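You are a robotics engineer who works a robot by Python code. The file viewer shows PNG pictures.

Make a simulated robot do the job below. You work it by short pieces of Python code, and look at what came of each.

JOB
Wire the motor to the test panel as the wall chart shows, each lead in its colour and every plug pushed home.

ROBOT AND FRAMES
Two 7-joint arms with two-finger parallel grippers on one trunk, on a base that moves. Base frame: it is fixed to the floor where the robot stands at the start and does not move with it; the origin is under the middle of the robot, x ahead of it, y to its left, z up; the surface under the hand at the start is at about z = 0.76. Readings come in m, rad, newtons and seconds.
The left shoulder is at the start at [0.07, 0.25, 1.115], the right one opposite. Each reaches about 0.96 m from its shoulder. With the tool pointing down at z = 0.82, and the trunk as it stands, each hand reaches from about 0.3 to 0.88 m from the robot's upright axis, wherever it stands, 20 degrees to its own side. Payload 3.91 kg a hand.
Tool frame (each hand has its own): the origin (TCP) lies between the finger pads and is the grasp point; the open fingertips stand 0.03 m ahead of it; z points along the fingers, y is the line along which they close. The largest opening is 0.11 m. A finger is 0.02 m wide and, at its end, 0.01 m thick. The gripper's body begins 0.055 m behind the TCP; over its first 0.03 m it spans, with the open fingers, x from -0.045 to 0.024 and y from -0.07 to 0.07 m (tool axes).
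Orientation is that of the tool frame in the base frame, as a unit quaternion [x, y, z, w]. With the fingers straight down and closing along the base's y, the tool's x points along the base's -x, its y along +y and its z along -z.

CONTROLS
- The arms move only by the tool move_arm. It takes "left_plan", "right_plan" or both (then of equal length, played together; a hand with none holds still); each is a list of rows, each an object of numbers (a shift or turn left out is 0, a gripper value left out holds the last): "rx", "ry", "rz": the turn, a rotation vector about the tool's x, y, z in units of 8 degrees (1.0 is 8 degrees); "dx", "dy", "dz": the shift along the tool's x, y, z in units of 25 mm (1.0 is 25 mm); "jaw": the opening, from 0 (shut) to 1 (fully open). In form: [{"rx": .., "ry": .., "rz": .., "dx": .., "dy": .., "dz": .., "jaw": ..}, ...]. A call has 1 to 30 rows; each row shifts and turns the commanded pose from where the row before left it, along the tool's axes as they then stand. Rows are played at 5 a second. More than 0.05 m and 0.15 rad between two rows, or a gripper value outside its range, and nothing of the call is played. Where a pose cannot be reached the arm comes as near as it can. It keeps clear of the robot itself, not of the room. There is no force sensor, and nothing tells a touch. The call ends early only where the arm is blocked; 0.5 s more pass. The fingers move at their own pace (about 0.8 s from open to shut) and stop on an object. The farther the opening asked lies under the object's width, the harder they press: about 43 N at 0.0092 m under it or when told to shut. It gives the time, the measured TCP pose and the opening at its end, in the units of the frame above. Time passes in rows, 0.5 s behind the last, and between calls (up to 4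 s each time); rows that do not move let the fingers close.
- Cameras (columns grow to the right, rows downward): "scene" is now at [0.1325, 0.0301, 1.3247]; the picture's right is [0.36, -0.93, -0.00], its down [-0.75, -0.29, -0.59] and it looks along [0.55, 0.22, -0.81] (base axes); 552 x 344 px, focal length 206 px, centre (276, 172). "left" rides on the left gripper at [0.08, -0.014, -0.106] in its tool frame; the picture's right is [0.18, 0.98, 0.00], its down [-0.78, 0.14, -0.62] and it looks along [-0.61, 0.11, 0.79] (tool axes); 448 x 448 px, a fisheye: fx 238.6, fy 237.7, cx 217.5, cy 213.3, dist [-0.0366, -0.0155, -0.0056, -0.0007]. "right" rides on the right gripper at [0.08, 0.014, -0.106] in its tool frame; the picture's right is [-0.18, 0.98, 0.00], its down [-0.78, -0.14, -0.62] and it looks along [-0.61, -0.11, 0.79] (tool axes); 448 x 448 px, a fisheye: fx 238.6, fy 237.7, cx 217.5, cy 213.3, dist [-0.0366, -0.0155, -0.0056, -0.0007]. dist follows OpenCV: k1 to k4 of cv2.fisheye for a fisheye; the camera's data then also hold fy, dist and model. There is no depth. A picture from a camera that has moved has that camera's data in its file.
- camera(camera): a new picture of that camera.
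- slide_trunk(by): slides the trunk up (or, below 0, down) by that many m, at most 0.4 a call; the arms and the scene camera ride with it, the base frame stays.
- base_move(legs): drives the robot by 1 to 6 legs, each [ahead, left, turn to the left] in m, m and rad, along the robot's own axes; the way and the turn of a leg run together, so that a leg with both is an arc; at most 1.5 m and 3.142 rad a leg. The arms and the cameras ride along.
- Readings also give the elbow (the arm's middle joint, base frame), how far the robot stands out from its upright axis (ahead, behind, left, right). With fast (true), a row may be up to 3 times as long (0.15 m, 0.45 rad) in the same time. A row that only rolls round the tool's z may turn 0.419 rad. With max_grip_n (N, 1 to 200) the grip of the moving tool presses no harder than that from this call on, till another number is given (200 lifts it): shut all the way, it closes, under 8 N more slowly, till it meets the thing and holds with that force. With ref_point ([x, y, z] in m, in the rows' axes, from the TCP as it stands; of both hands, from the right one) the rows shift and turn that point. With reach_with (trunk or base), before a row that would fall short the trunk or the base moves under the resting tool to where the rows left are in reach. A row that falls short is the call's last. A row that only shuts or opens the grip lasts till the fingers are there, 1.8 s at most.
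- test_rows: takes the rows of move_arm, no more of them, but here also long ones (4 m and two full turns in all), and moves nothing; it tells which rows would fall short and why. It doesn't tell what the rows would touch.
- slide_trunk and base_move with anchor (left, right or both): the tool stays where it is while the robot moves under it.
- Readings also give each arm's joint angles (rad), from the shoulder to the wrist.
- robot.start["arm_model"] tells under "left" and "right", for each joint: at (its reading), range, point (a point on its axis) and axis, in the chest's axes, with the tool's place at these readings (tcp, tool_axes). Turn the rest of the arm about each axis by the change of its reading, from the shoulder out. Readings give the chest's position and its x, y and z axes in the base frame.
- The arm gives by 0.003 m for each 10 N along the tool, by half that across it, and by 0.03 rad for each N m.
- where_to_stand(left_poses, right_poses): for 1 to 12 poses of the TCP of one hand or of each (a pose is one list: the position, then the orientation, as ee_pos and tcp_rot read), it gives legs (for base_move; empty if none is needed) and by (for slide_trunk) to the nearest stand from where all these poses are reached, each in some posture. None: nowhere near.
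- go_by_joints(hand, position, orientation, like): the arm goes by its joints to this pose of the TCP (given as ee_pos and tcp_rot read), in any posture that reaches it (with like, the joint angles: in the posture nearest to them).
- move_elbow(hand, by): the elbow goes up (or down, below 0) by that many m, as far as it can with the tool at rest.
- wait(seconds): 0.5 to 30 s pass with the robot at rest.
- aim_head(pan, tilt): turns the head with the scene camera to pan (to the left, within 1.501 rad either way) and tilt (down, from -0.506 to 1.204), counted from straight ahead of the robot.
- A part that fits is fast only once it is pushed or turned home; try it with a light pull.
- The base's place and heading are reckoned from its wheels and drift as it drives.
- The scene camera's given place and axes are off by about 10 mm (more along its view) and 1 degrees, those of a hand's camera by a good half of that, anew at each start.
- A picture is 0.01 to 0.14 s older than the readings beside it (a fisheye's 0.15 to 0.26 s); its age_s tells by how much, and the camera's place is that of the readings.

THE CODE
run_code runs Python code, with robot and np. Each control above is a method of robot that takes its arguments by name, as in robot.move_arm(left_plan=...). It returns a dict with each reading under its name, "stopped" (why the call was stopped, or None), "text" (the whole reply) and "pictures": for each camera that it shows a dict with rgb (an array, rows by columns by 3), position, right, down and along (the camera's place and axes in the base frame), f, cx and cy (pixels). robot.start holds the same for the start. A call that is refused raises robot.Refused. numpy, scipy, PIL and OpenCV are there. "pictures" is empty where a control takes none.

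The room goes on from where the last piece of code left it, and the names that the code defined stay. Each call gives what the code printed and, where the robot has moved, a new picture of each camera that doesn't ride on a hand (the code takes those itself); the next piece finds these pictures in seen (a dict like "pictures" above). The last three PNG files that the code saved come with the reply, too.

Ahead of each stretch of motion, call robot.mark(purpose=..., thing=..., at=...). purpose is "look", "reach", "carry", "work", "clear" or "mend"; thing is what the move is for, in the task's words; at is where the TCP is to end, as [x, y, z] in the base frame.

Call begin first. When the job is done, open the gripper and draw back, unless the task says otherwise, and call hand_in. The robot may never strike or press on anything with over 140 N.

Request:
begin()

```text
The code runs in /workdir/runs/start0.
time_s: 0.0
left_ee_pos: [0.4881, 0.2457, 1.051]
left_tcp_rot: [0.0, 1.0, 0.0, 0.0]
left_grip_width: 0.1101
left_joint angles: [1.41, 0.874, -1.002, 2.058, 1.689, -2.011, 1.18]
left_elbow: [0.34, 0.5458, 1.0843]
right_ee_pos: [0.6306, -0.2495, 1.119]
right_tcp_rot: [0.0, 1.0, 0.0, -0.001]
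right_grip_width: 0.1103
right_joint angles: [1.662, 0.681, -1.189, 1.508, -1.524, 2.012, -2.29]
right_elbow: [0.3914, -0.4856, 1.1524]
trunk travel left (down, up): [-0.55, 0.39]
robot x, y, heading: [0.0007, -0.0017, 0.002]
stands out: [0.688, 0.29, 0.629, 0.571]
chest position: [0.0045, -0.0005, 1.1137]
chest axes: [[1.0, 0.0, -0.0041], [0.0, 1.0, -0.0002], [0.0041, 0.0002, 1.0]]
head pan, tilt: [0.37, 0.932]
at 0 s; pictures: scene
```

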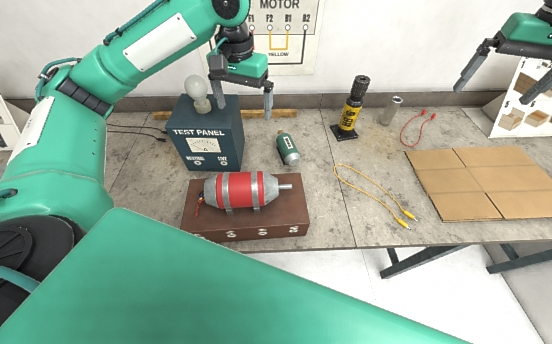

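```python
from PIL import Image
import cv2, json
print(robot.start.keys())
def save(p,name,scale=1):
    im=Image.fromarray(p['rgb'])
    if scale!=1: im=im.resize((int(im.width*scale),int(im.height*scale)),Image.LANCZOS)
    im.save(name)
def cam(c):
    r=robot.camera(camera=c); return r['pictures'][c]
P={}
for c in ['scene','left','right']:
    P[c]=cam(c)
    print({k:v for k,v in P[c].items() if k!='rgb'})
    save(P[c],c+'.png',2.5 if c=='scene' else 2)
print(robot.start['arm_model'])
```

```text
dict_keys(['stopped', 'text', 'time_s', 'left_ee_pos', 'left_tcp_rot', 'left_grip_width', 'left_joint angles', 'left_elbow', 'right_ee_pos', 'right_tcp_rot', 'right_grip_width', 'right_joint angles', 'right_elbow', 'trunk travel left (down, up)', 'robot x, y, heading', 'stands out', 'chest position', 'chest axes', 'head pan, tilt', 'pictures', 'arm_model'])
{'position': array([0.1325, 0.0301, 1.3247]), 'right': array([ 0.3613, -0.9324, -0.0013]), 'down': array([-0.751 , -0.2902, -0.593 ]), 'along': array([ 0.5526,  0.2153, -0.8052]), 'f': 206.5, 'cx': 276.0, 'cy': 172.0, 'age_s': 0.032}
{'position': array([0.4073, 0.2312, 1.1566]), 'right': array([-0.1772,  0.9842,  0.0013]), 'down': array([0.777 , 0.1391, 0.6141]), 'along': array([ 0.6041,  0.1098, -0.7893]), 'f': 238.6, 'cx': 217.5, 'cy': 213.3, 'fy': 237.7, 'dist': array([-0.0366, -0.0155, -0.0056, -0.0007]), 'model': 'fisheye', 'age_s': 0.231}
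{'position': array([ 0.5513, -0.2341,  1.2258]), 'right': array([ 1.776e-01,  9.841e-01, -7.000e-04]), 'down': array([ 0.7765, -0.1397,  0.6146]), 'along': array([ 0.6046, -0.1097, -0.7889]), 'f': 238.6, 'cx': 217.5, 'cy': 213.3, 'fy': 237.7, 'dist': array([-0.0366, -0.0155, -0.0056, -0.0007]), 'model': 'fisheye', 'age_s': 0.234}
{'left': {'at': [1.4104, 0.87493, -1.00147, 2.05774, 1.69018, -2.01079, 1.17967], 'range': [[-1.15192, 2.96706], [-0.40143, 2.56563], [-2.56563, 2.56563], [0.03491, 2.51327], [-2.86234, 2.86234], [-2.00713, 2.00713], [-3.00197, 3.00197]], 'point': [[0.0655, 0.1742, 0.0006], [0.0655, 0.2498, 0.0006], [0.1415, 0.3419, -0.0113], [0.3332, 0.546, -0.0306], [0.3917, 0.4555, 0.0224], [0.4778, 0.2451, 0.1301], [0.4782, 0.2451, 0.0751]], 'axis': [[0.0, -1.0, -0.0002], [0.1557, -0.0002, 0.9878], [-0.6332, -0.7675, 0.0997], [0.2775, -0.3454, -0.8965], [-0.3422, 0.8364, -0.4282], [-0.9244, -0.3814, -0.0063], [-0.0068, 0.0, 1.0]], 'slides': [False, False, False, False, False, False, False], 'tcp': [0.4791, 0.2451, -0.0599], 'tool_axes': [[-1.0, -0.0002, -0.0068], [-0.0002, 1.0, 0.0], [0.0068, 0.0, -1.0]]}, 'right': {'at': [1.66225, 0.6805, -1.18822, 1.50849, -1.52402, 2.01202, -2.28917], 'range': [[-1.15192, 2.96706], [-0.40143, 2.56563], [-2.56563, 2.56563], [0.03491, 2.51327], [-2.86234, 2.86234], [-2.00713, 2.00713], [-3.00197, 3.00197]], 'point': [[0.0655, -0.1746, 0.0006], [0.0655, -0.2502, 0.0006], [0.1583, -0.3257, 0.0095], [0.3859, -0.4874, 0.0387], [0.4708, -0.4203, 0.0907], [0.6199, -0.2491, 0.1992], [0.6203, -0.2491, 0.1442]], 'axis': [[0.0, -1.0, -0.0002], [0.0954, 0.0002, -0.9954], [0.7738, -0.6291, 0.0741], [-0.3223, -0.2903, 0.901], [0.5926, 0.6804, 0.4312], [-0.7525, 0.6586, -0.0051], [0.0069, 0.0001, -1.0]], 'slides': [False, False, False, False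, False, False, False], 'tcp': [0.6212, -0.2491, 0.0092], 'tool_axes': [[-1.0, 0.0005, -0.0069], [0.0005, 1.0, 0.0001], [0.0069, 0.0001, -1.0]]}}
at 0 s; pictures: scene.png, left.png, right.png
```

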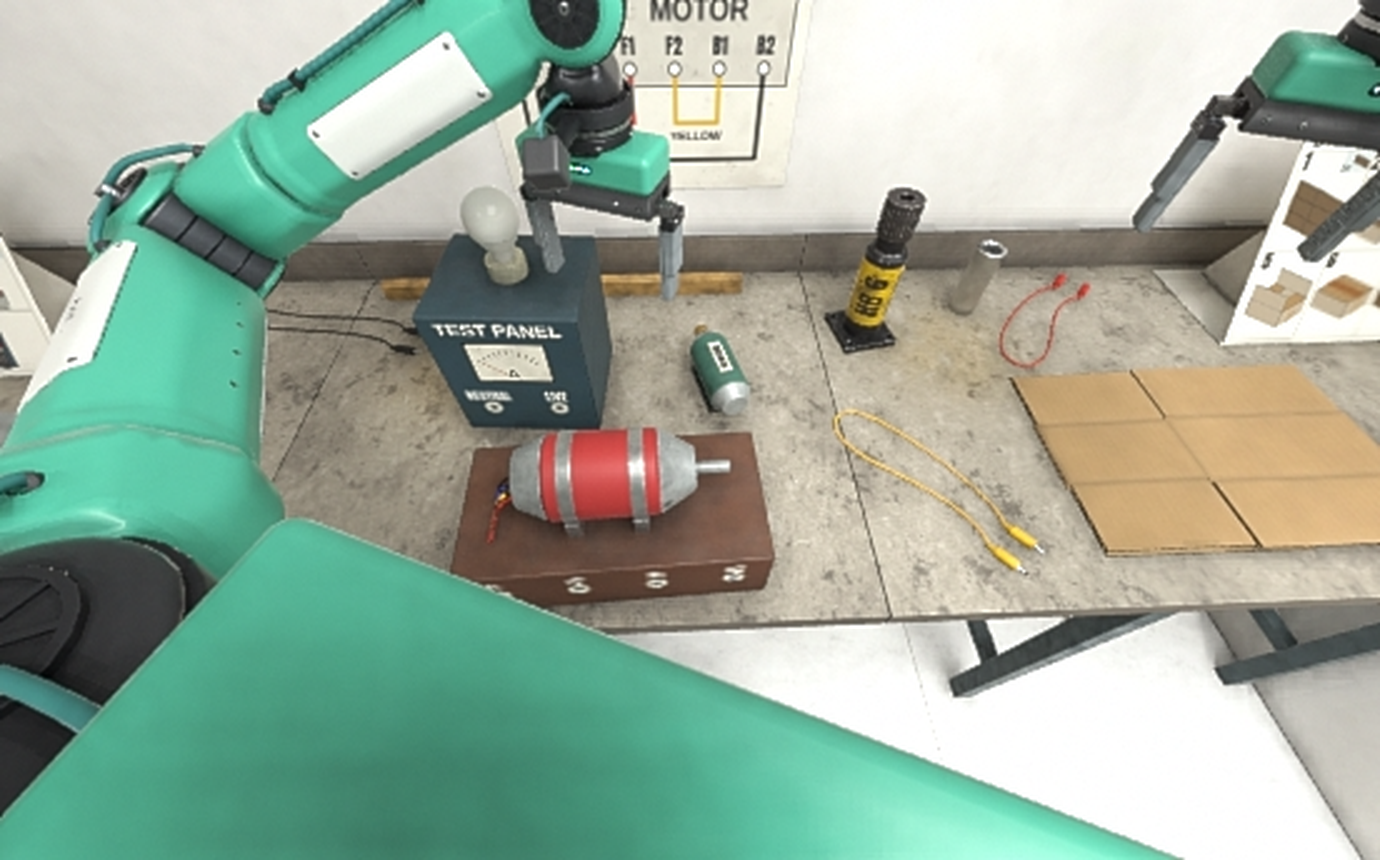

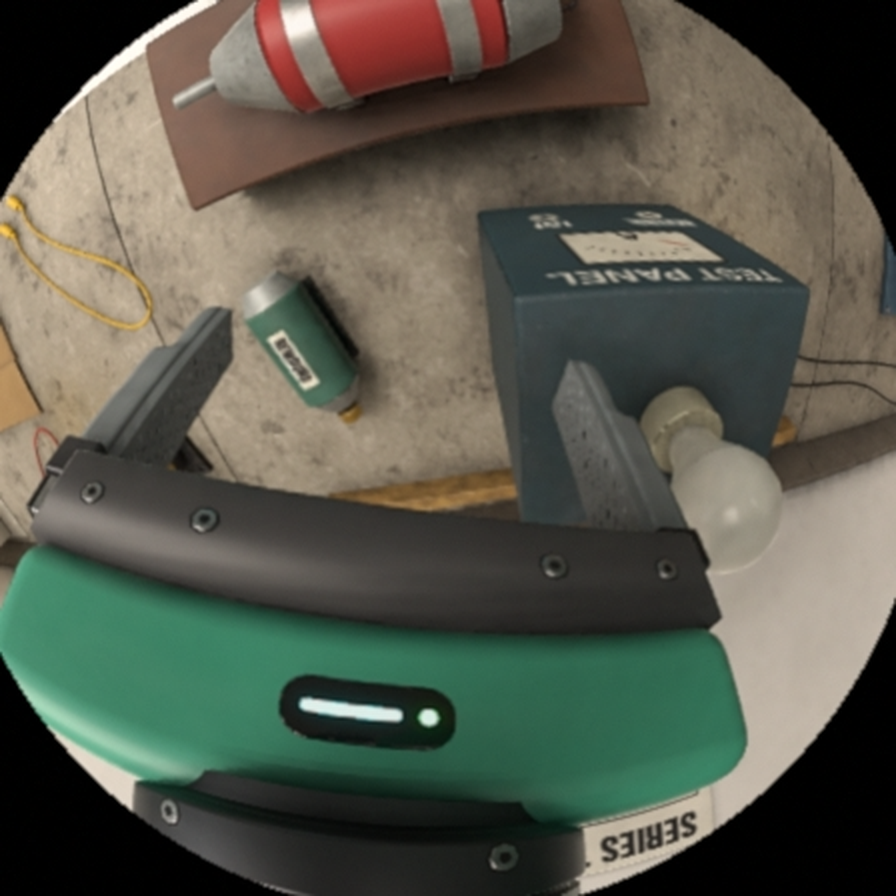

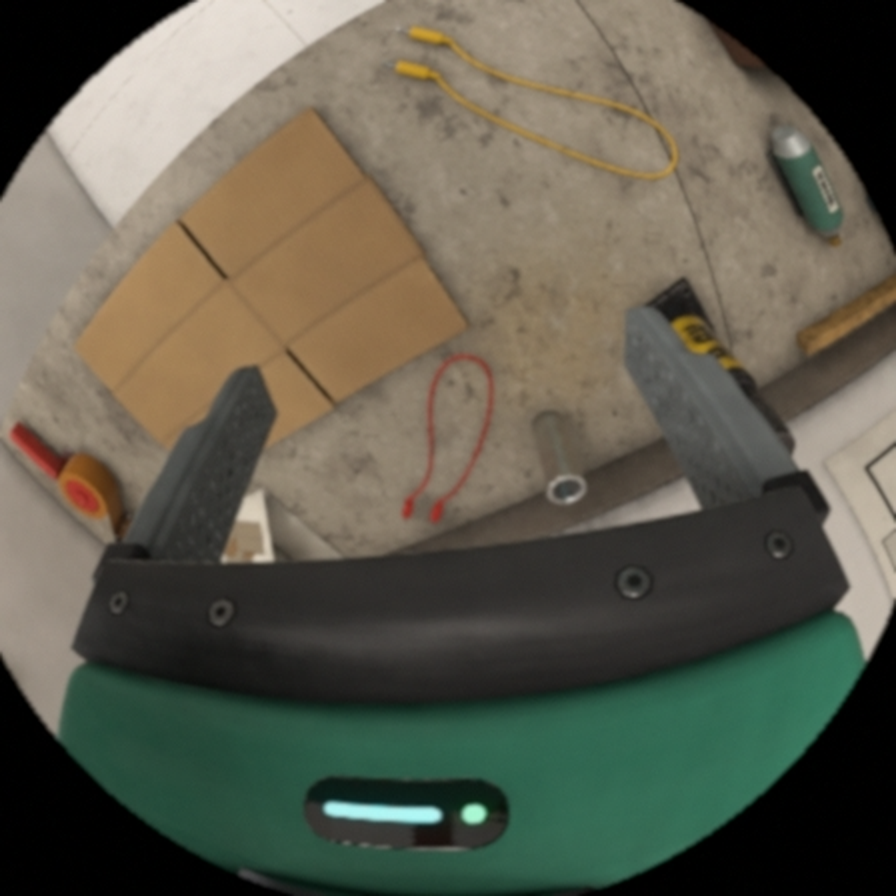

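```python
robot.mark(purpose="look",thing="wall chart",at=[0.4881,0.2457,1.051])
r=robot.aim_head(pan=0.37,tilt=0.35)
print(r['text'])
p=cam('scene'); S1=p
save(p,'scene.png',2.5)
```

```text
time_s: 1.4
left_ee_pos: [0.4883, 0.2455, 1.0511]
left_tcp_rot: [0.0, 1.0, 0.0, 0.0]
left_grip_width: 0.1101
left_joint angles: [1.41, 0.874, -1.002, 2.056, 1.691, -2.011, 1.18]
left_elbow: [0.34, 0.5458, 1.0843]
right_ee_pos: [0.6309, -0.2497, 1.1191]
right_tcp_rot: [0.0, 1.0, 0.0, -0.001]
right_grip_width: 0.1103
right_joint angles: [1.663, 0.679, -1.189, 1.506, -1.524, 2.012, -2.29]
right_elbow: [0.3914, -0.4856, 1.1524]
trunk travel left (down, up): [-0.55, 0.39]
robot x, y, heading: [0.0007, -0.0017, 0.002]
stands out: [0.688, 0.29, 0.628, 0.571]
chest position: [0.0045, -0.0005, 1.1137]
chest axes: [[1.0, 0.0, -0.0041], [0.0, 1.0, -0.0002], [0.0041, 0.0002, 1.0]]
head pan, tilt: [0.37, 0.351]
at 1 s; pictures: scene, scene.png
```

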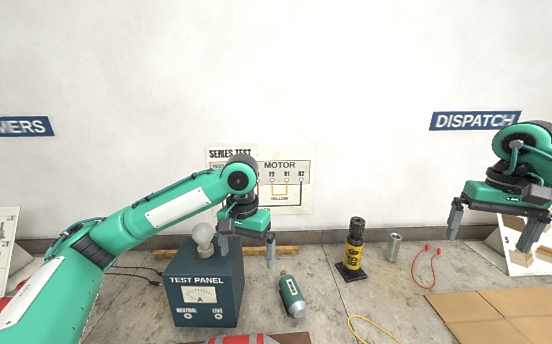

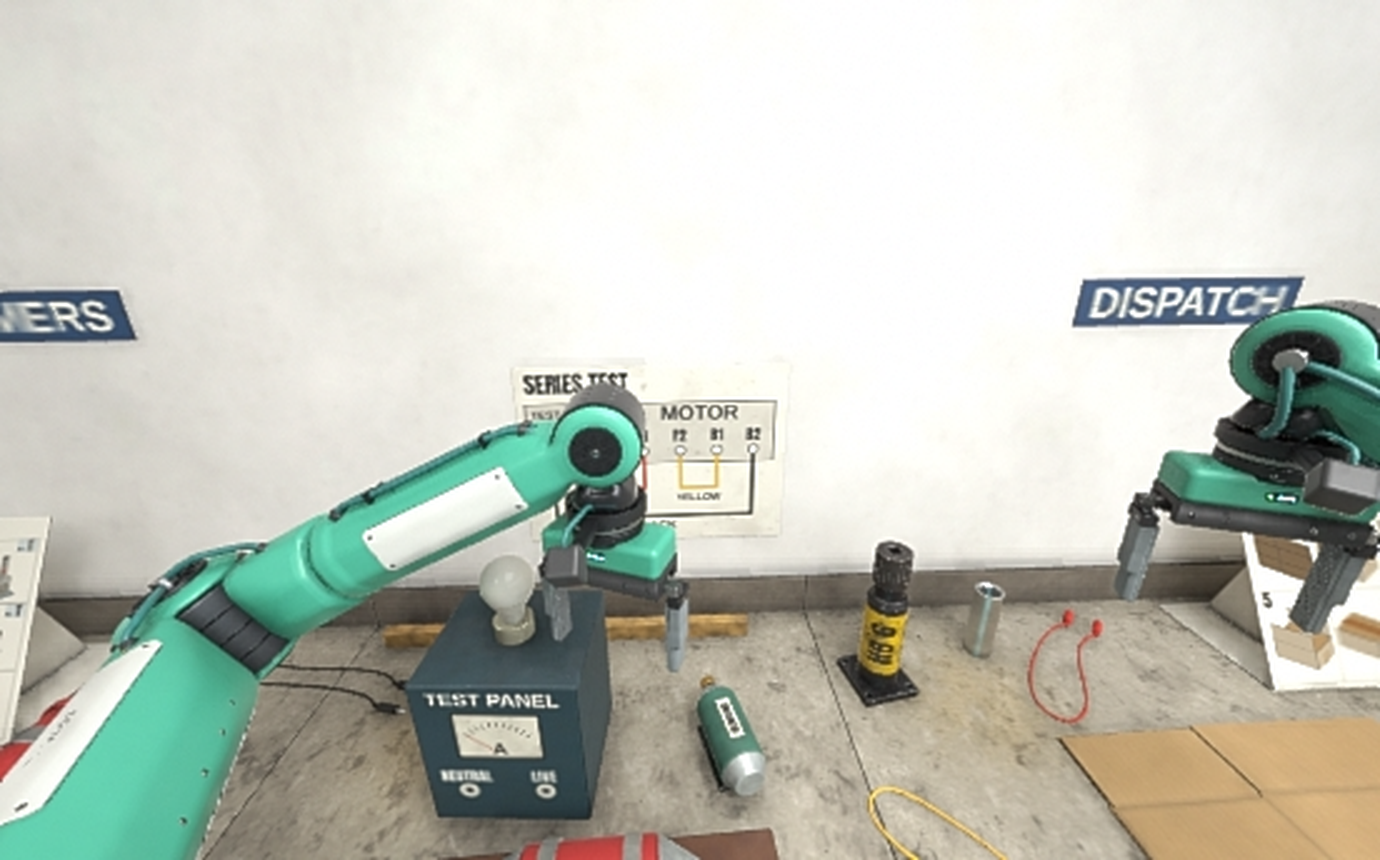

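```python
from scipy.spatial.transform import Rotation as Rot
np.set_printoptions(precision=4,suppress=True)
def ray(p,u,v):
    if p.get('model')=='fisheye':
        K=np.array([[p['f'],0,p['cx']],[0,p['fy'],p['cy']],[0,0,1.]])
        xd=(u-p['cx'])/p['f']; yd=(v-p['cy'])/p['fy']
        td=np.hypot(xd,yd); k=p['dist']; t=td
        for _ in range(30):
            f=t*(1+k[0]*t**2+k[1]*t**4+k[2]*t**6+k[3]*t**8)-td
            df=1+3*k[0]*t**2+5*k[1]*t**4+7*k[2]*t**6+9*k[3]*t**8
            t-=f/df
        s=np.sin(t)/max(td,1e-9)
        d=np.array([xd*s,yd*s,np.cos(t)])
    else:
        d=np.array([(u-p['cx'])/p['f'],(v-p['cy'])/p['f'],1.])
    w=d[0]*np.array(p['right'])+d[1]*np.array(p['down'])+d[2]*np.array(p['along'])
    return np.array(p['position']),w/np.linalg.norm(w)
def onz(p,u,v,z=0.76):
    o,d=ray(p,u,v); return o+d*(z-o[2])/d[2]
def onplane(p,u,v,q,n):
    o,d=ray(p,u,v); return o+d*np.dot(np.array(q)-o,n)/np.dot(d,n)
def proj(p,X):
    X=np.array(X,float)-p['position']
    x,y,z=X@p['right'],X@p['down'],X@p['along']
    if p.get('model')=='fisheye':
        r=np.hypot(x,y); t=np.arctan2(r,z); k=p['dist']
        td=t*(1+k[0]*t**2+k[1]*t**4+k[2]*t**6+k[3]*t**8)
        return np.array([p['cx']+p['f']*td*x/max(r,1e-9),p['cy']+p['fy']*td*y/max(r,1e-9)])
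    return np.array([p['cx']+p['f']*x/z,p['cy']+p['f']*y/z])
def tri(obs):
    A=np.zeros((3,3));b=np.zeros(3);rs=[]
    for p,u,v in obs:
        o,d=ray(p,u,v); M=np.eye(3)-np.outer(d,d); A+=M;b+=M@o;rs.append((o,M))
    X=np.linalg.solve(A,b)
    return X,[float(np.linalg.norm(M@(X-o))) for o,M in rs]
def crop(p,u0,v0,u1,v1,s,name,grid=10):
    from PIL import ImageDraw
    im=Image.fromarray(p['rgb']).crop((u0,v0,u1,v1)).resize(((u1-u0)*s,(v1-v0)*s),Image.BICUBIC)
    d=ImageDraw.Draw(im)
    if grid:
        for u in range((u0//grid+1)*grid,u1,grid):
            x=(u-u0+.5)*s; d.line([(x,0),(x,8)],fill=(0,255,255)); d.text((x+2,8),str(u),fill=(0,255,255))
        for v in range((v0//grid+1)*grid,v1,grid):
            y=(v-v0+.5)*s; d.line([(0,y),(8,y)],fill=(0,255,255)); d.text((10,y-5),str(v),fill=(0,255,255))
    im.save(name); return im
S0=P['scene']
for n,(u,v) in dict(edgeL=(620,632),edgeR=(1370,600),boxFR=(765,588),panFL=(472,426),panFR=(600,426),y1=(1020,537),y2=(1005,557),yloop=(840,415),r1=(1059,282),r2=(1084,291),rloop=(1020,365),b1=(400,348),b2=(412,331),wall1=(300,280),wall2=(1150,268)).items():
    print(n,onz(S0,u/2.5,v/2.5))
crop(S0,170,120,320,250,8,'c1.png')
crop(S0,320,95,450,240,8,'c2.png')
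crop(S1,90,140,330,340,5,'c3.png')
```

```text
edgeL [0.2467 0.1543 0.76  ]
edgeR [ 0.5727 -0.5945  0.76  ]
boxFR [0.3472 0.025  0.76  ]
panFL [0.419  0.4616 0.76  ]
panFR [0.482  0.2983 0.76  ]
y1 [ 0.5142 -0.2379  0.76  ]
y2 [ 0.4815 -0.222   0.76  ]
yloop [ 0.6192 -0.0037  0.76  ]
r1 [ 1.0434 -0.2965  0.76  ]
r2 [ 1.0326 -0.3351  0.76  ]
rloop [ 0.8105 -0.2356  0.76  ]
b1 [0.5053 0.6543 0.76  ]
b2 [0.5429 0.6621 0.76  ]
wall1 [0.5774 0.9273 0.76  ]
wall2 [ 1.1432 -0.4474  0.76  ]
at 1 s; pictures: c1.png, c2.png, c3.png
```

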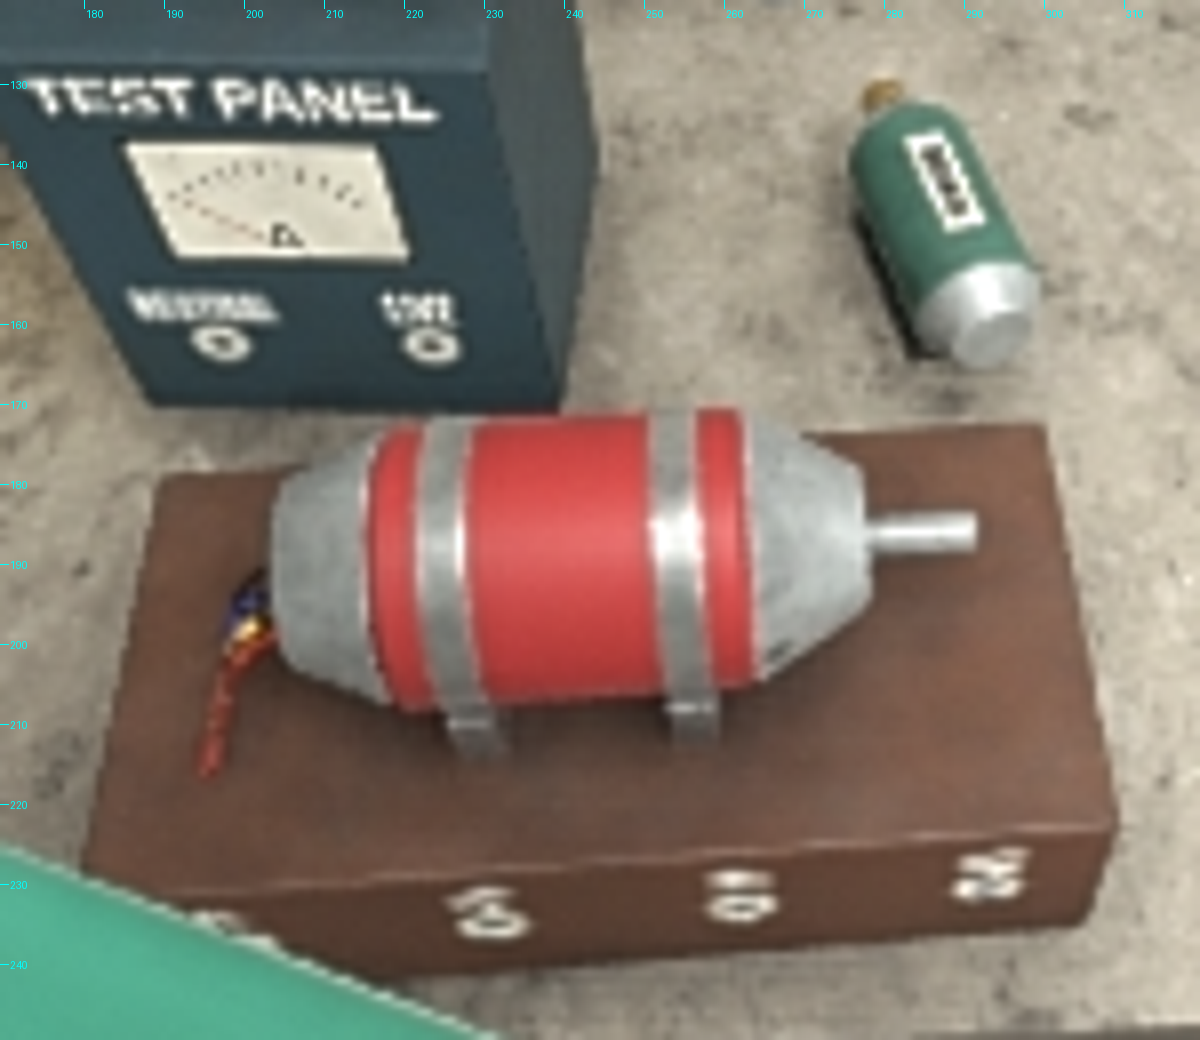

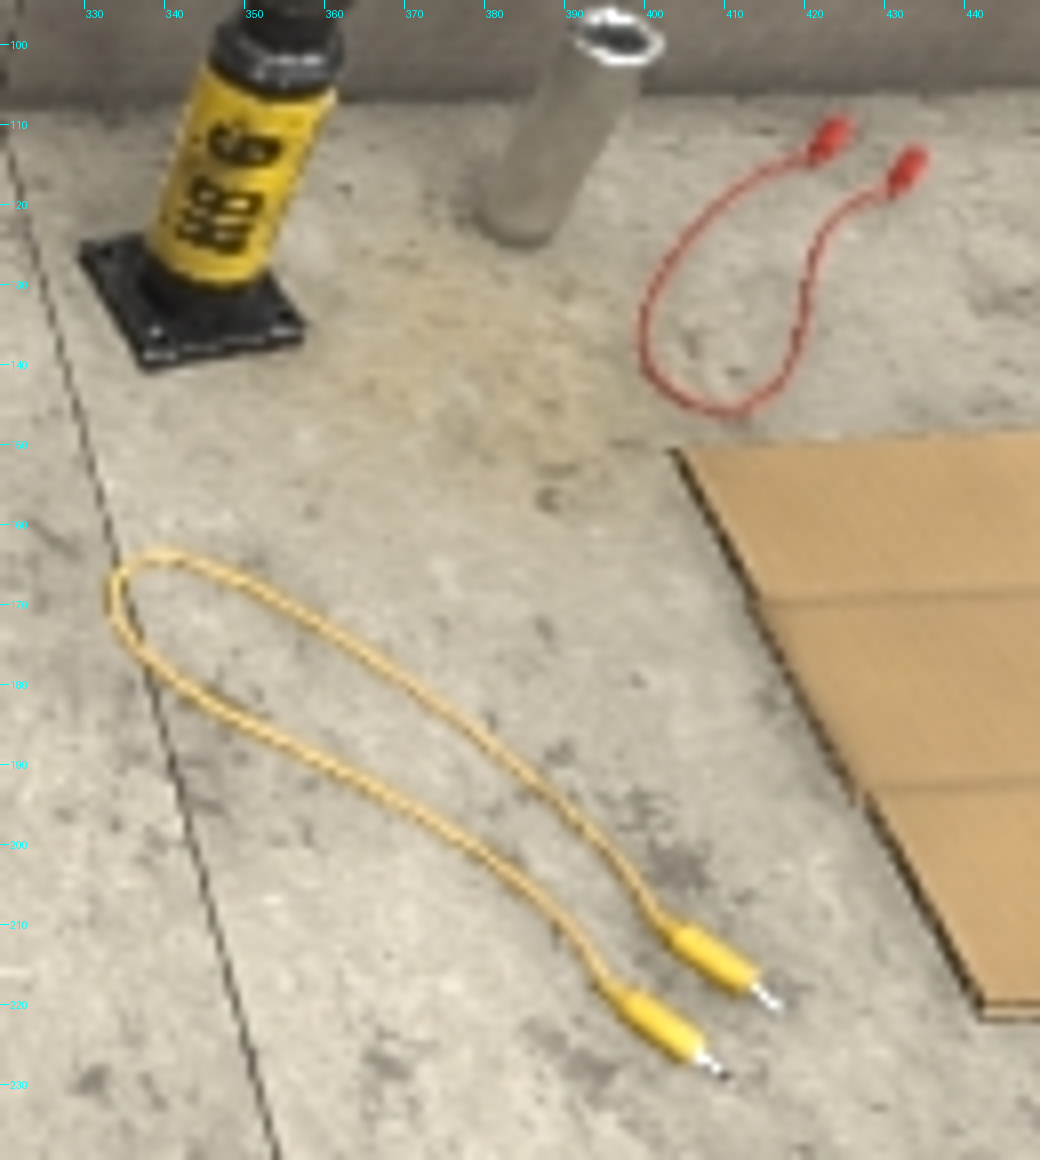

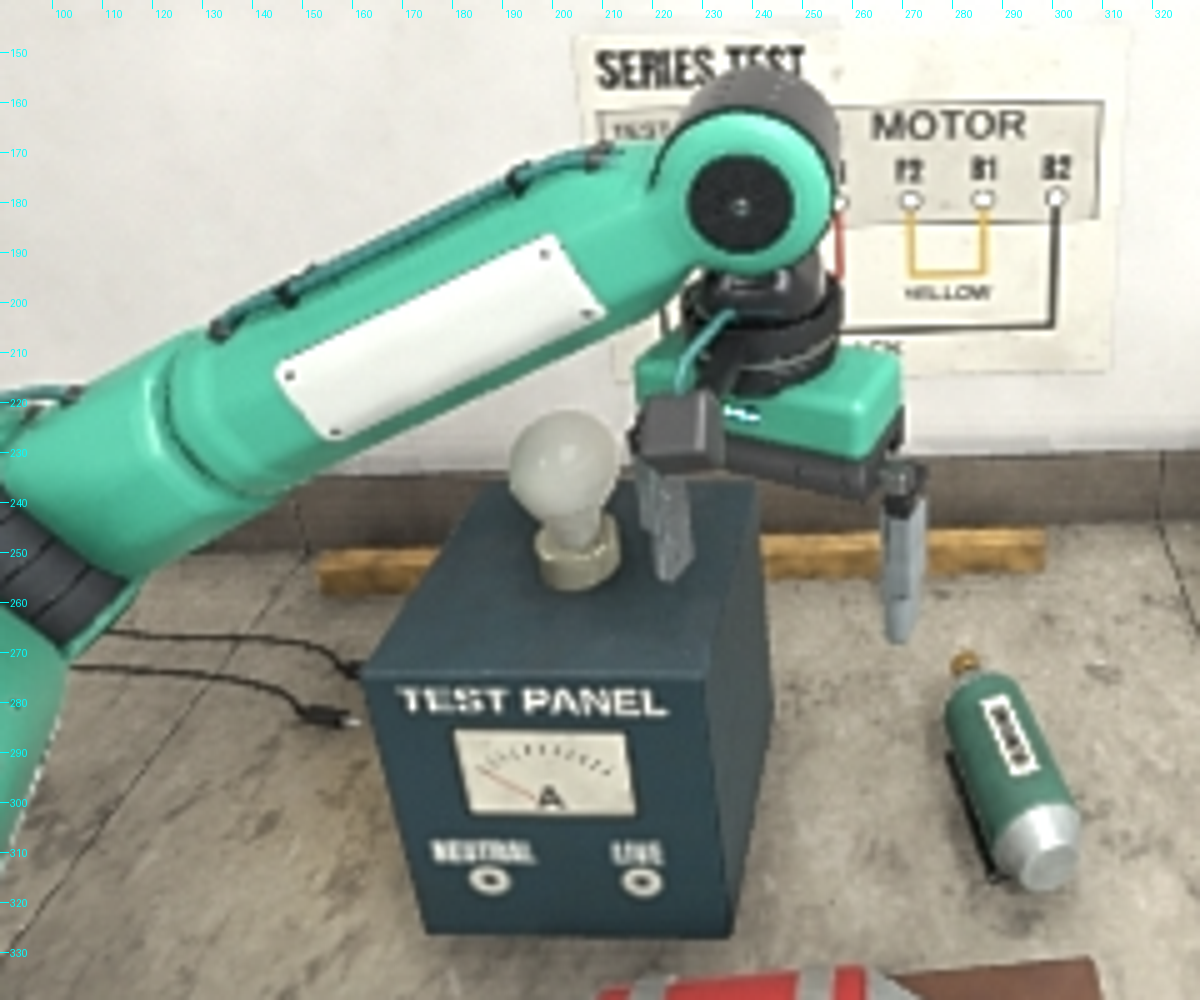

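```python
L0=P['left'];R0=P['right']
crop(L0,60,0,340,120,5,'c1.png')
crop(L0,225,80,425,300,5,'c2.png')
crop(R0,170,0,360,110,6,'c3.png')
```

```text
at 1 s; pictures: c1.png, c2.png, c3.png
```

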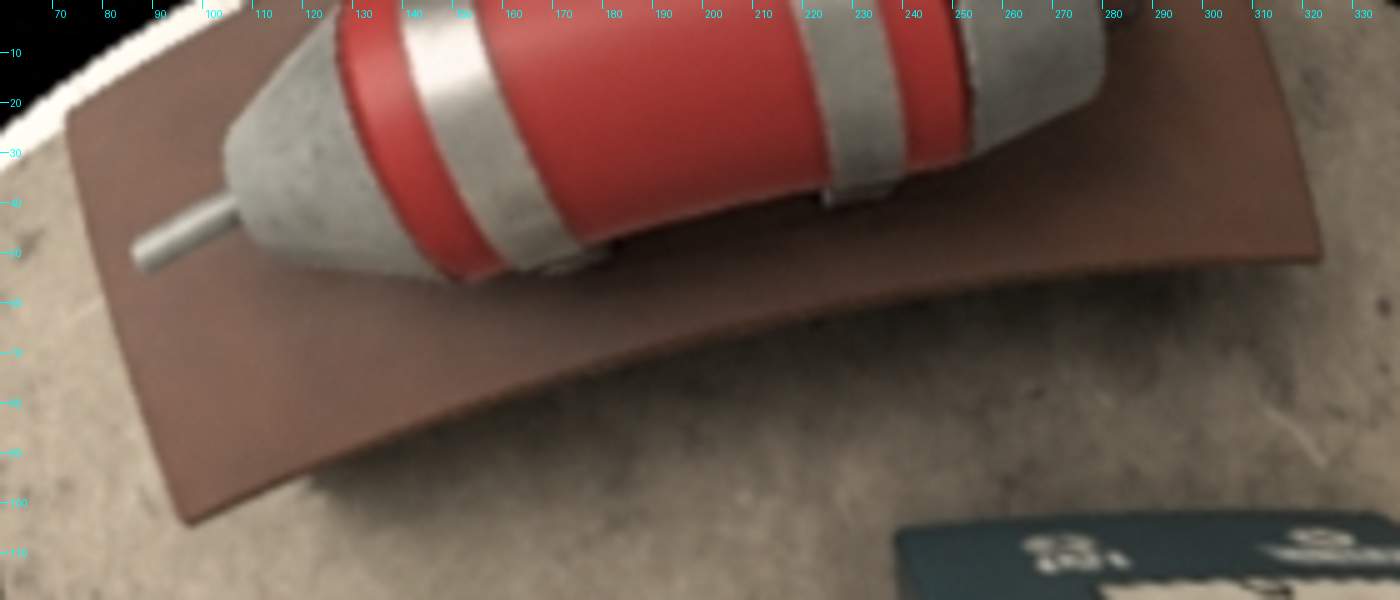

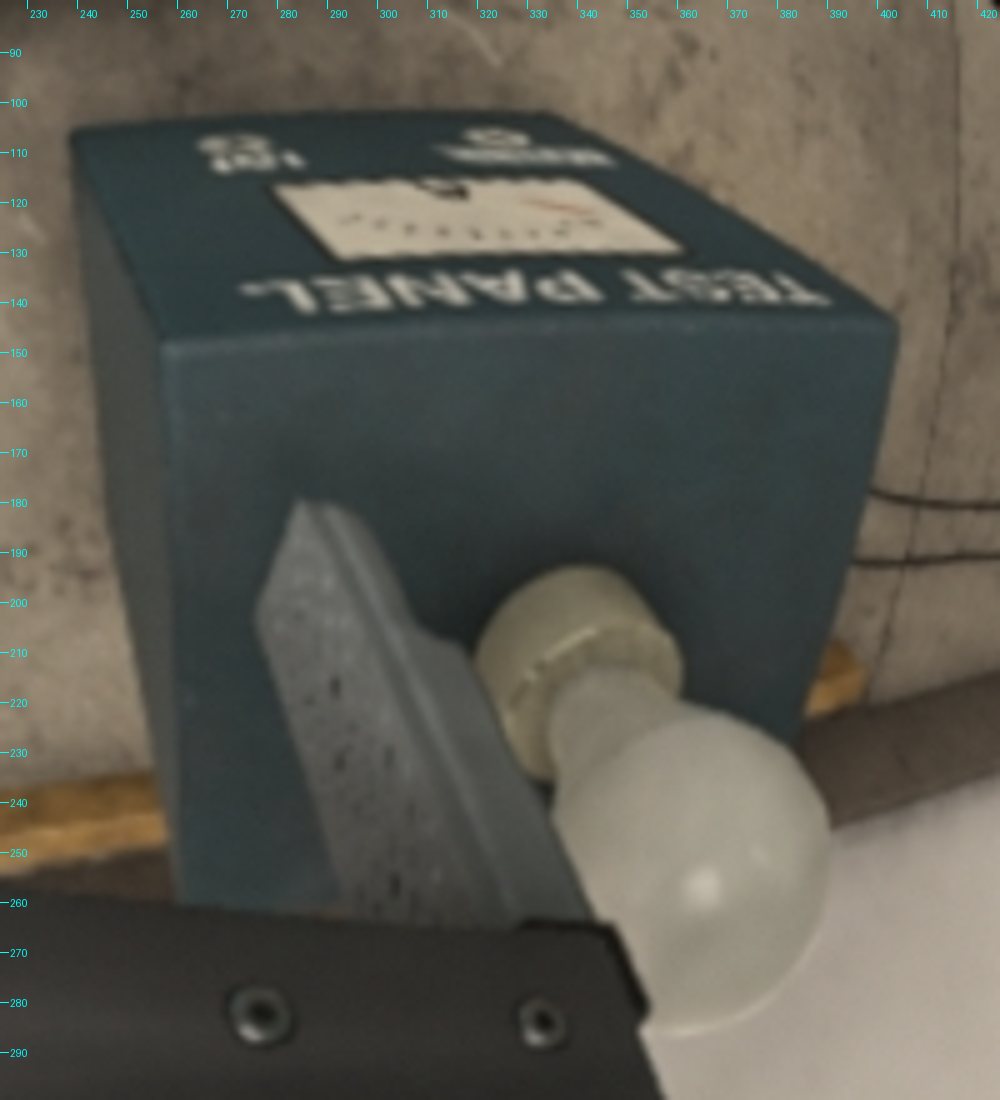

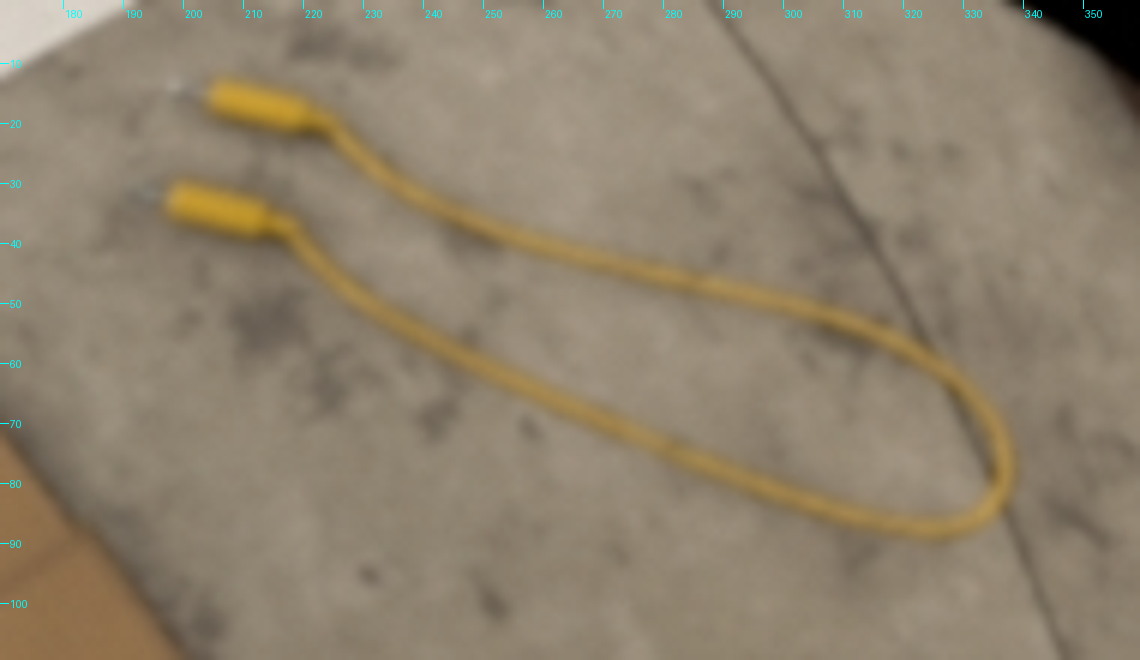

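```python
TH=0.41
nT=np.array([np.cos(TH),np.sin(TH),0]); lT=np.array([-np.sin(TH),np.cos(TH),0]); zT=np.array([0,0,1.])
def T(X): X=np.array(X); return np.array([X@nT,X@lT,X[2]])
def W(n,l,z): return n*nT+l*lT+z*zT
pts={
'box top back R':[(S0,299.8,172.3),(L0,97.3,104.2)],
'box top back L':[(S0,189.3,179),(L0,324,51.5)],
'box top front R':[(S0,308.8,222.5),(L0,72.5,23)],
'shaft end':[(S0,291.2,185.8),(L0,87,51)],
'pan bot R':[(S0,239.3,170.7),(L0,238.3,105.8)],
'pan bot L':[(S0,188,170),(L0,334,102)],
'pan top R':[(S0,230,127.8),(L0,257,148.5),(S1,230.8,273.5)],
'pan top L':[(L0,404.3,143.5),(S1,161.5,273.2)],
'LIVE':[(S0,223.3,162.5),(L0,271.2,108.3),(S1,217.8,315.8)],
'NEUT':[(S0,197,162.2),(L0,324,106.8),(S1,187.3,315.3)],
'meter TL':[(S0,184.7,137.3),(L0,361.5,129.5),(S1,180.2,285.5)],
'meter BR':[(S0,220.5,152),(L0,278.5,116.5),(S1,216.5,302.5)],
'y1 front':[(S0,413.3,217.4),(R0,197.5,32.8)],
'y2 front':[(S0,406.8,226),(R0,204.3,15.3)],
'y1 back':[(S0,404,211.6),(R0,213.5,36)],
'y2 back':[(S0,397.7,219.7),(R0,220.3,18.8)],
}
for k,v in pts.items():
    X,e=tri(v); print(k,X,T(X),np.round(e,4))
```

```text
box top back R [0.4732 0.0885 0.8685] [ 0.4693 -0.1074  0.8685] [0.0049 0.0049]
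box top back L [0.3511 0.3697 0.8469] [0.4693 0.1991 0.8469] [0.0056 0.0056]
box top front R [0.3421 0.0257 0.865 ] [ 0.324  -0.1128  0.865 ] [0.004 0.004]
shaft end [0.3966 0.0898 0.9099] [ 0.3996 -0.0757  0.9099] [0.0048 0.0048]
pan bot R [0.4726 0.2839 0.7807] [0.5466 0.0719 0.7807] [0.0082 0.0082]
pan bot L [0.4224 0.4569 0.7574] [0.5696 0.2507 0.7574] [0.009 0.009]
pan top R [0.4732 0.2822 0.9701] [0.5465 0.0702 0.9701] [0.0084 0.0052 0.0053]
pan top L [0.4236 0.451  0.9602] [0.5683 0.2448 0.9602] [0.0029 0.0029]
LIVE [0.4589 0.326  0.8224] [0.5508 0.1161 0.8224] [0.0086 0.0078 0.0028]
NEUT [0.435  0.4113 0.8111] [0.5629 0.2039 0.8111] [0.0078 0.0071 0.0035]
meter TL [0.4364 0.4166 0.9167] [0.5663 0.2081 0.9167] [0.0059 0.0054 0.004 ]
meter BR [0.4593 0.3246 0.8717] [0.5506 0.1146 0.8717] [0.0082 0.0074 0.0032]
y1 front [ 0.495  -0.2514  0.7785] [ 0.3538 -0.4279  0.7785] [0.0089 0.0089]
y2 front [ 0.46   -0.2331  0.7809] [ 0.329  -0.3971  0.7809] [0.0086 0.0086]
y1 back [ 0.5067 -0.2264  0.7756] [ 0.3745 -0.4096  0.7756] [0.0075 0.0075]
y2 back [ 0.4721 -0.2085  0.7787] [ 0.3498 -0.3793  0.7787] [0.007 0.007]
at 1 s; pictures: none, as the robot has not moved
```

```python
IM={}   # all pictures, with the stand they were taken from
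def reg(name,p,c,stand):
    p=dict(p); p['cam']=c; p['stand']=stand; p['name']=name; IM[name]=p; return p
for nme,p,c in [('S0',S0,'scene'),('S1',S1,'scene'),('L0',L0,'left'),('R0',R0,'right')]: reg(nme,p,c,0)
def leg_to(cur,tgt):
    th=tgt[2]-cur[2]; c,s=np.cos(cur[2]),np.sin(cur[2])
    d=np.array([[c,s],[-s,c]])@(np.array(tgt[:2])-np.array(cur[:2]))
    if abs(th)>1e-4:
        V=np.array([[np.sin(th)/th,-(1-np.cos(th))/th],[(1-np.cos(th))/th,np.sin(th)/th]]); d=np.linalg.solve(V,d)
    return [float(d[0]),float(d[1]),float(th)]
leg=leg_to(r['robot x, y, heading'],[-0.132,0.015,0.21]); print(leg)
robot.mark(purpose="reach",thing="yellow lead",at=[0.537,-0.098,1.119])
r=robot.base_move(legs=[leg]); 
r=robot.aim_head(pan=0.1,tilt=0.75)
print(r['text'])
STAND=1
def snap(name,c):
    return reg(name,cam(c),c,STAND)
for nme,c in [('S2','scene'),('L1','left'),('R1','right')]:
    save(snap(nme,c),c+'.png',2.5 if c=='scene' else 2)
```

```text
[-0.13042328490950336, 0.030701455272623995, 0.208]
time_s: 4.6
left_ee_pos: [0.2941, 0.3572, 1.0496]
left_tcp_rot: [-0.104, 0.995, 0.0, -0.001]
left_grip_width: 0.1101
left_joint angles: [1.41, 0.874, -1.002, 2.056, 1.691, -2.011, 1.18]
left_elbow: [0.0814, 0.6209, 1.0783]
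right_ee_pos: [0.5378, -0.0956, 1.1185]
right_tcp_rot: [-0.104, 0.995, -0.001, -0.001]
right_grip_width: 0.1103
right_joint angles: [1.663, 0.681, -1.189, 1.506, -1.524, 2.012, -2.29]
right_elbow: [0.353, -0.3747, 1.1493]
trunk travel left (down, up): [-0.55, 0.39]
robot x, y, heading: [-0.126, 0.0183, 0.208]
stands out: [0.688, 0.29, 0.628, 0.571]
chest position: [-0.1272, 0.0169, 1.1145]
chest axes: [[0.9781, 0.2082, -0.0041], [-0.2082, 0.9781, -0.0001], [0.0039, 0.001, 1.0]]
head pan, tilt: [0.099, 0.749]
at 5 s; pictures: scene, scene.png, left.png, right.png
```

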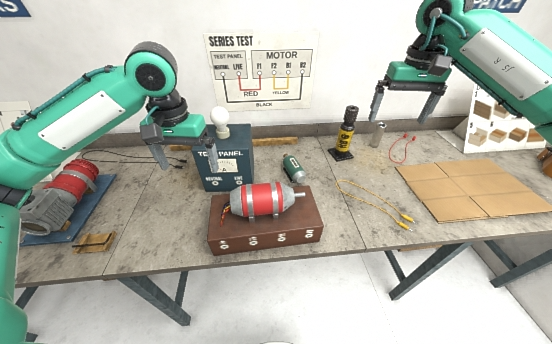

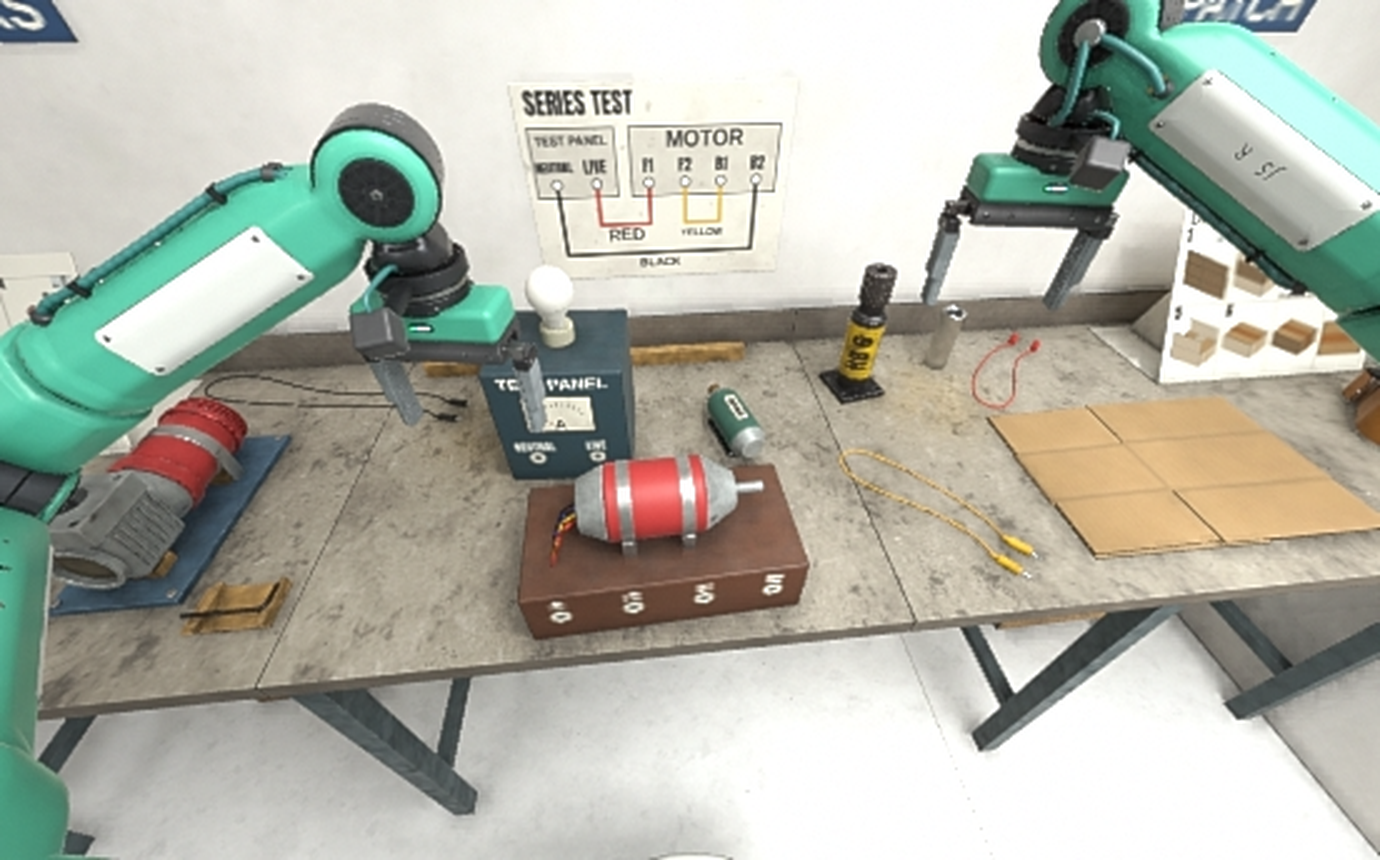

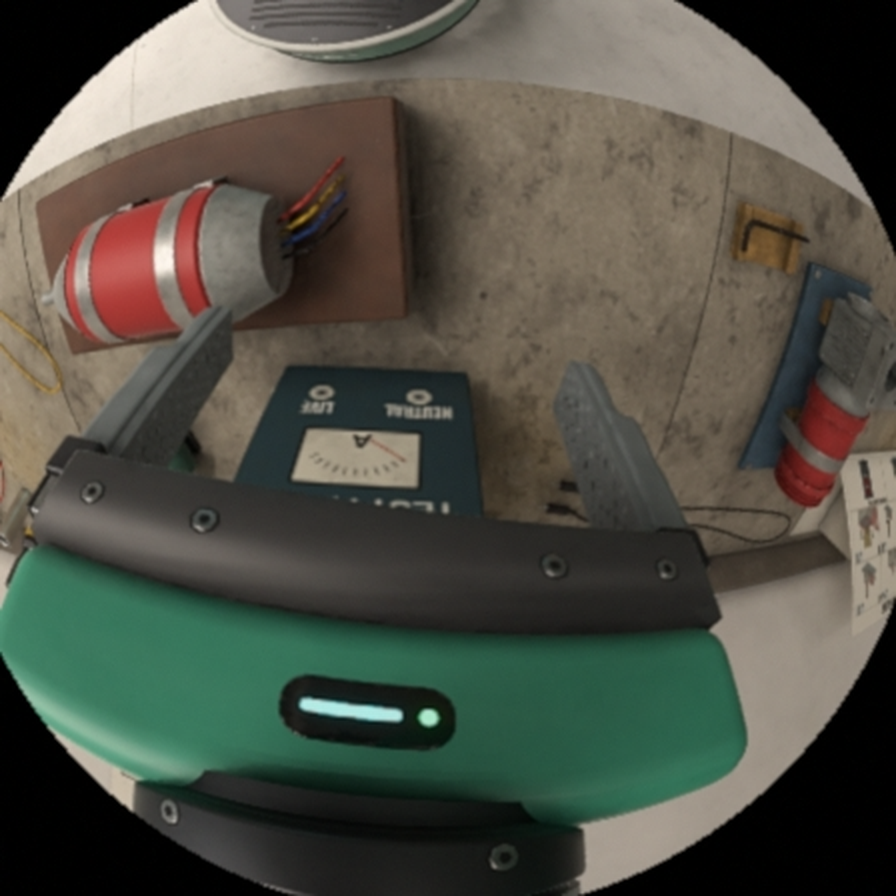

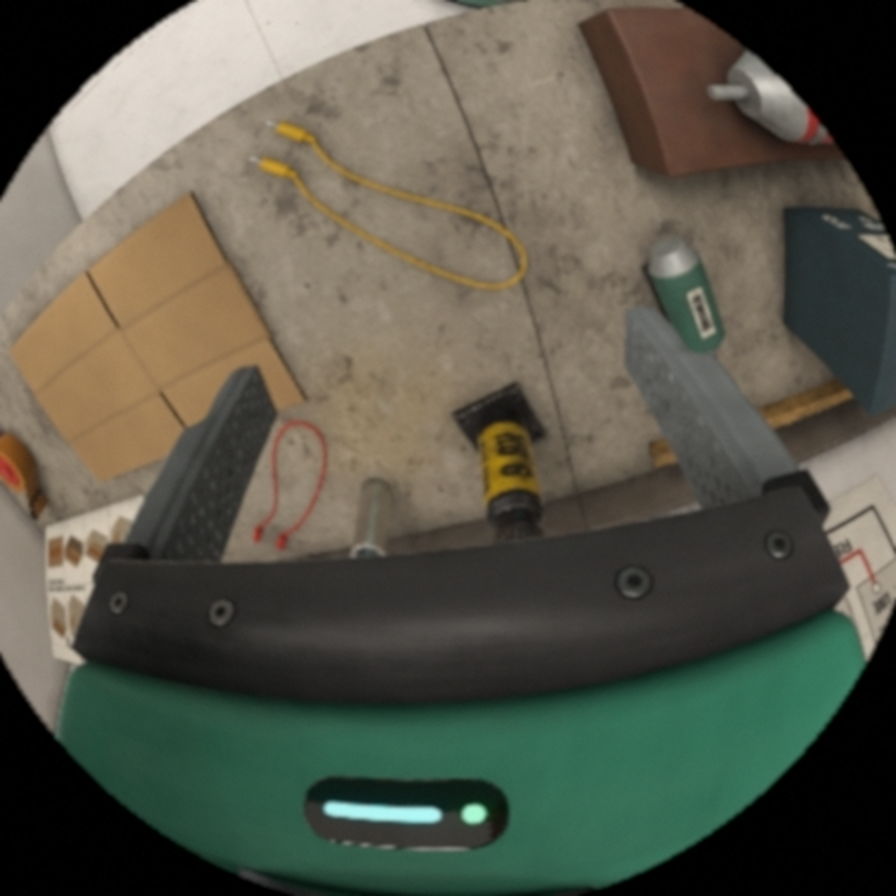

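```python
def snap(name,c,n=4):
    ps=[cam(c) for _ in range(n)]
    p=dict(ps[-1]); p['rgb']=np.round(np.mean([q['rgb'].astype(float) for q in ps],0)).astype(np.uint8)
    return reg(name,p,c,STAND)
S2=snap('S2','scene');L1=snap('L1','left');R1=snap('R1','right')
crop(S2,195,140,335,265,9,'c1.png')
crop(L1,10,40,260,270,5,'c2.png')
crop(R1,280,0,448,215,6,'c3.png')
```

```text
at 5 s; pictures: c1.png, c2.png, c3.png
```

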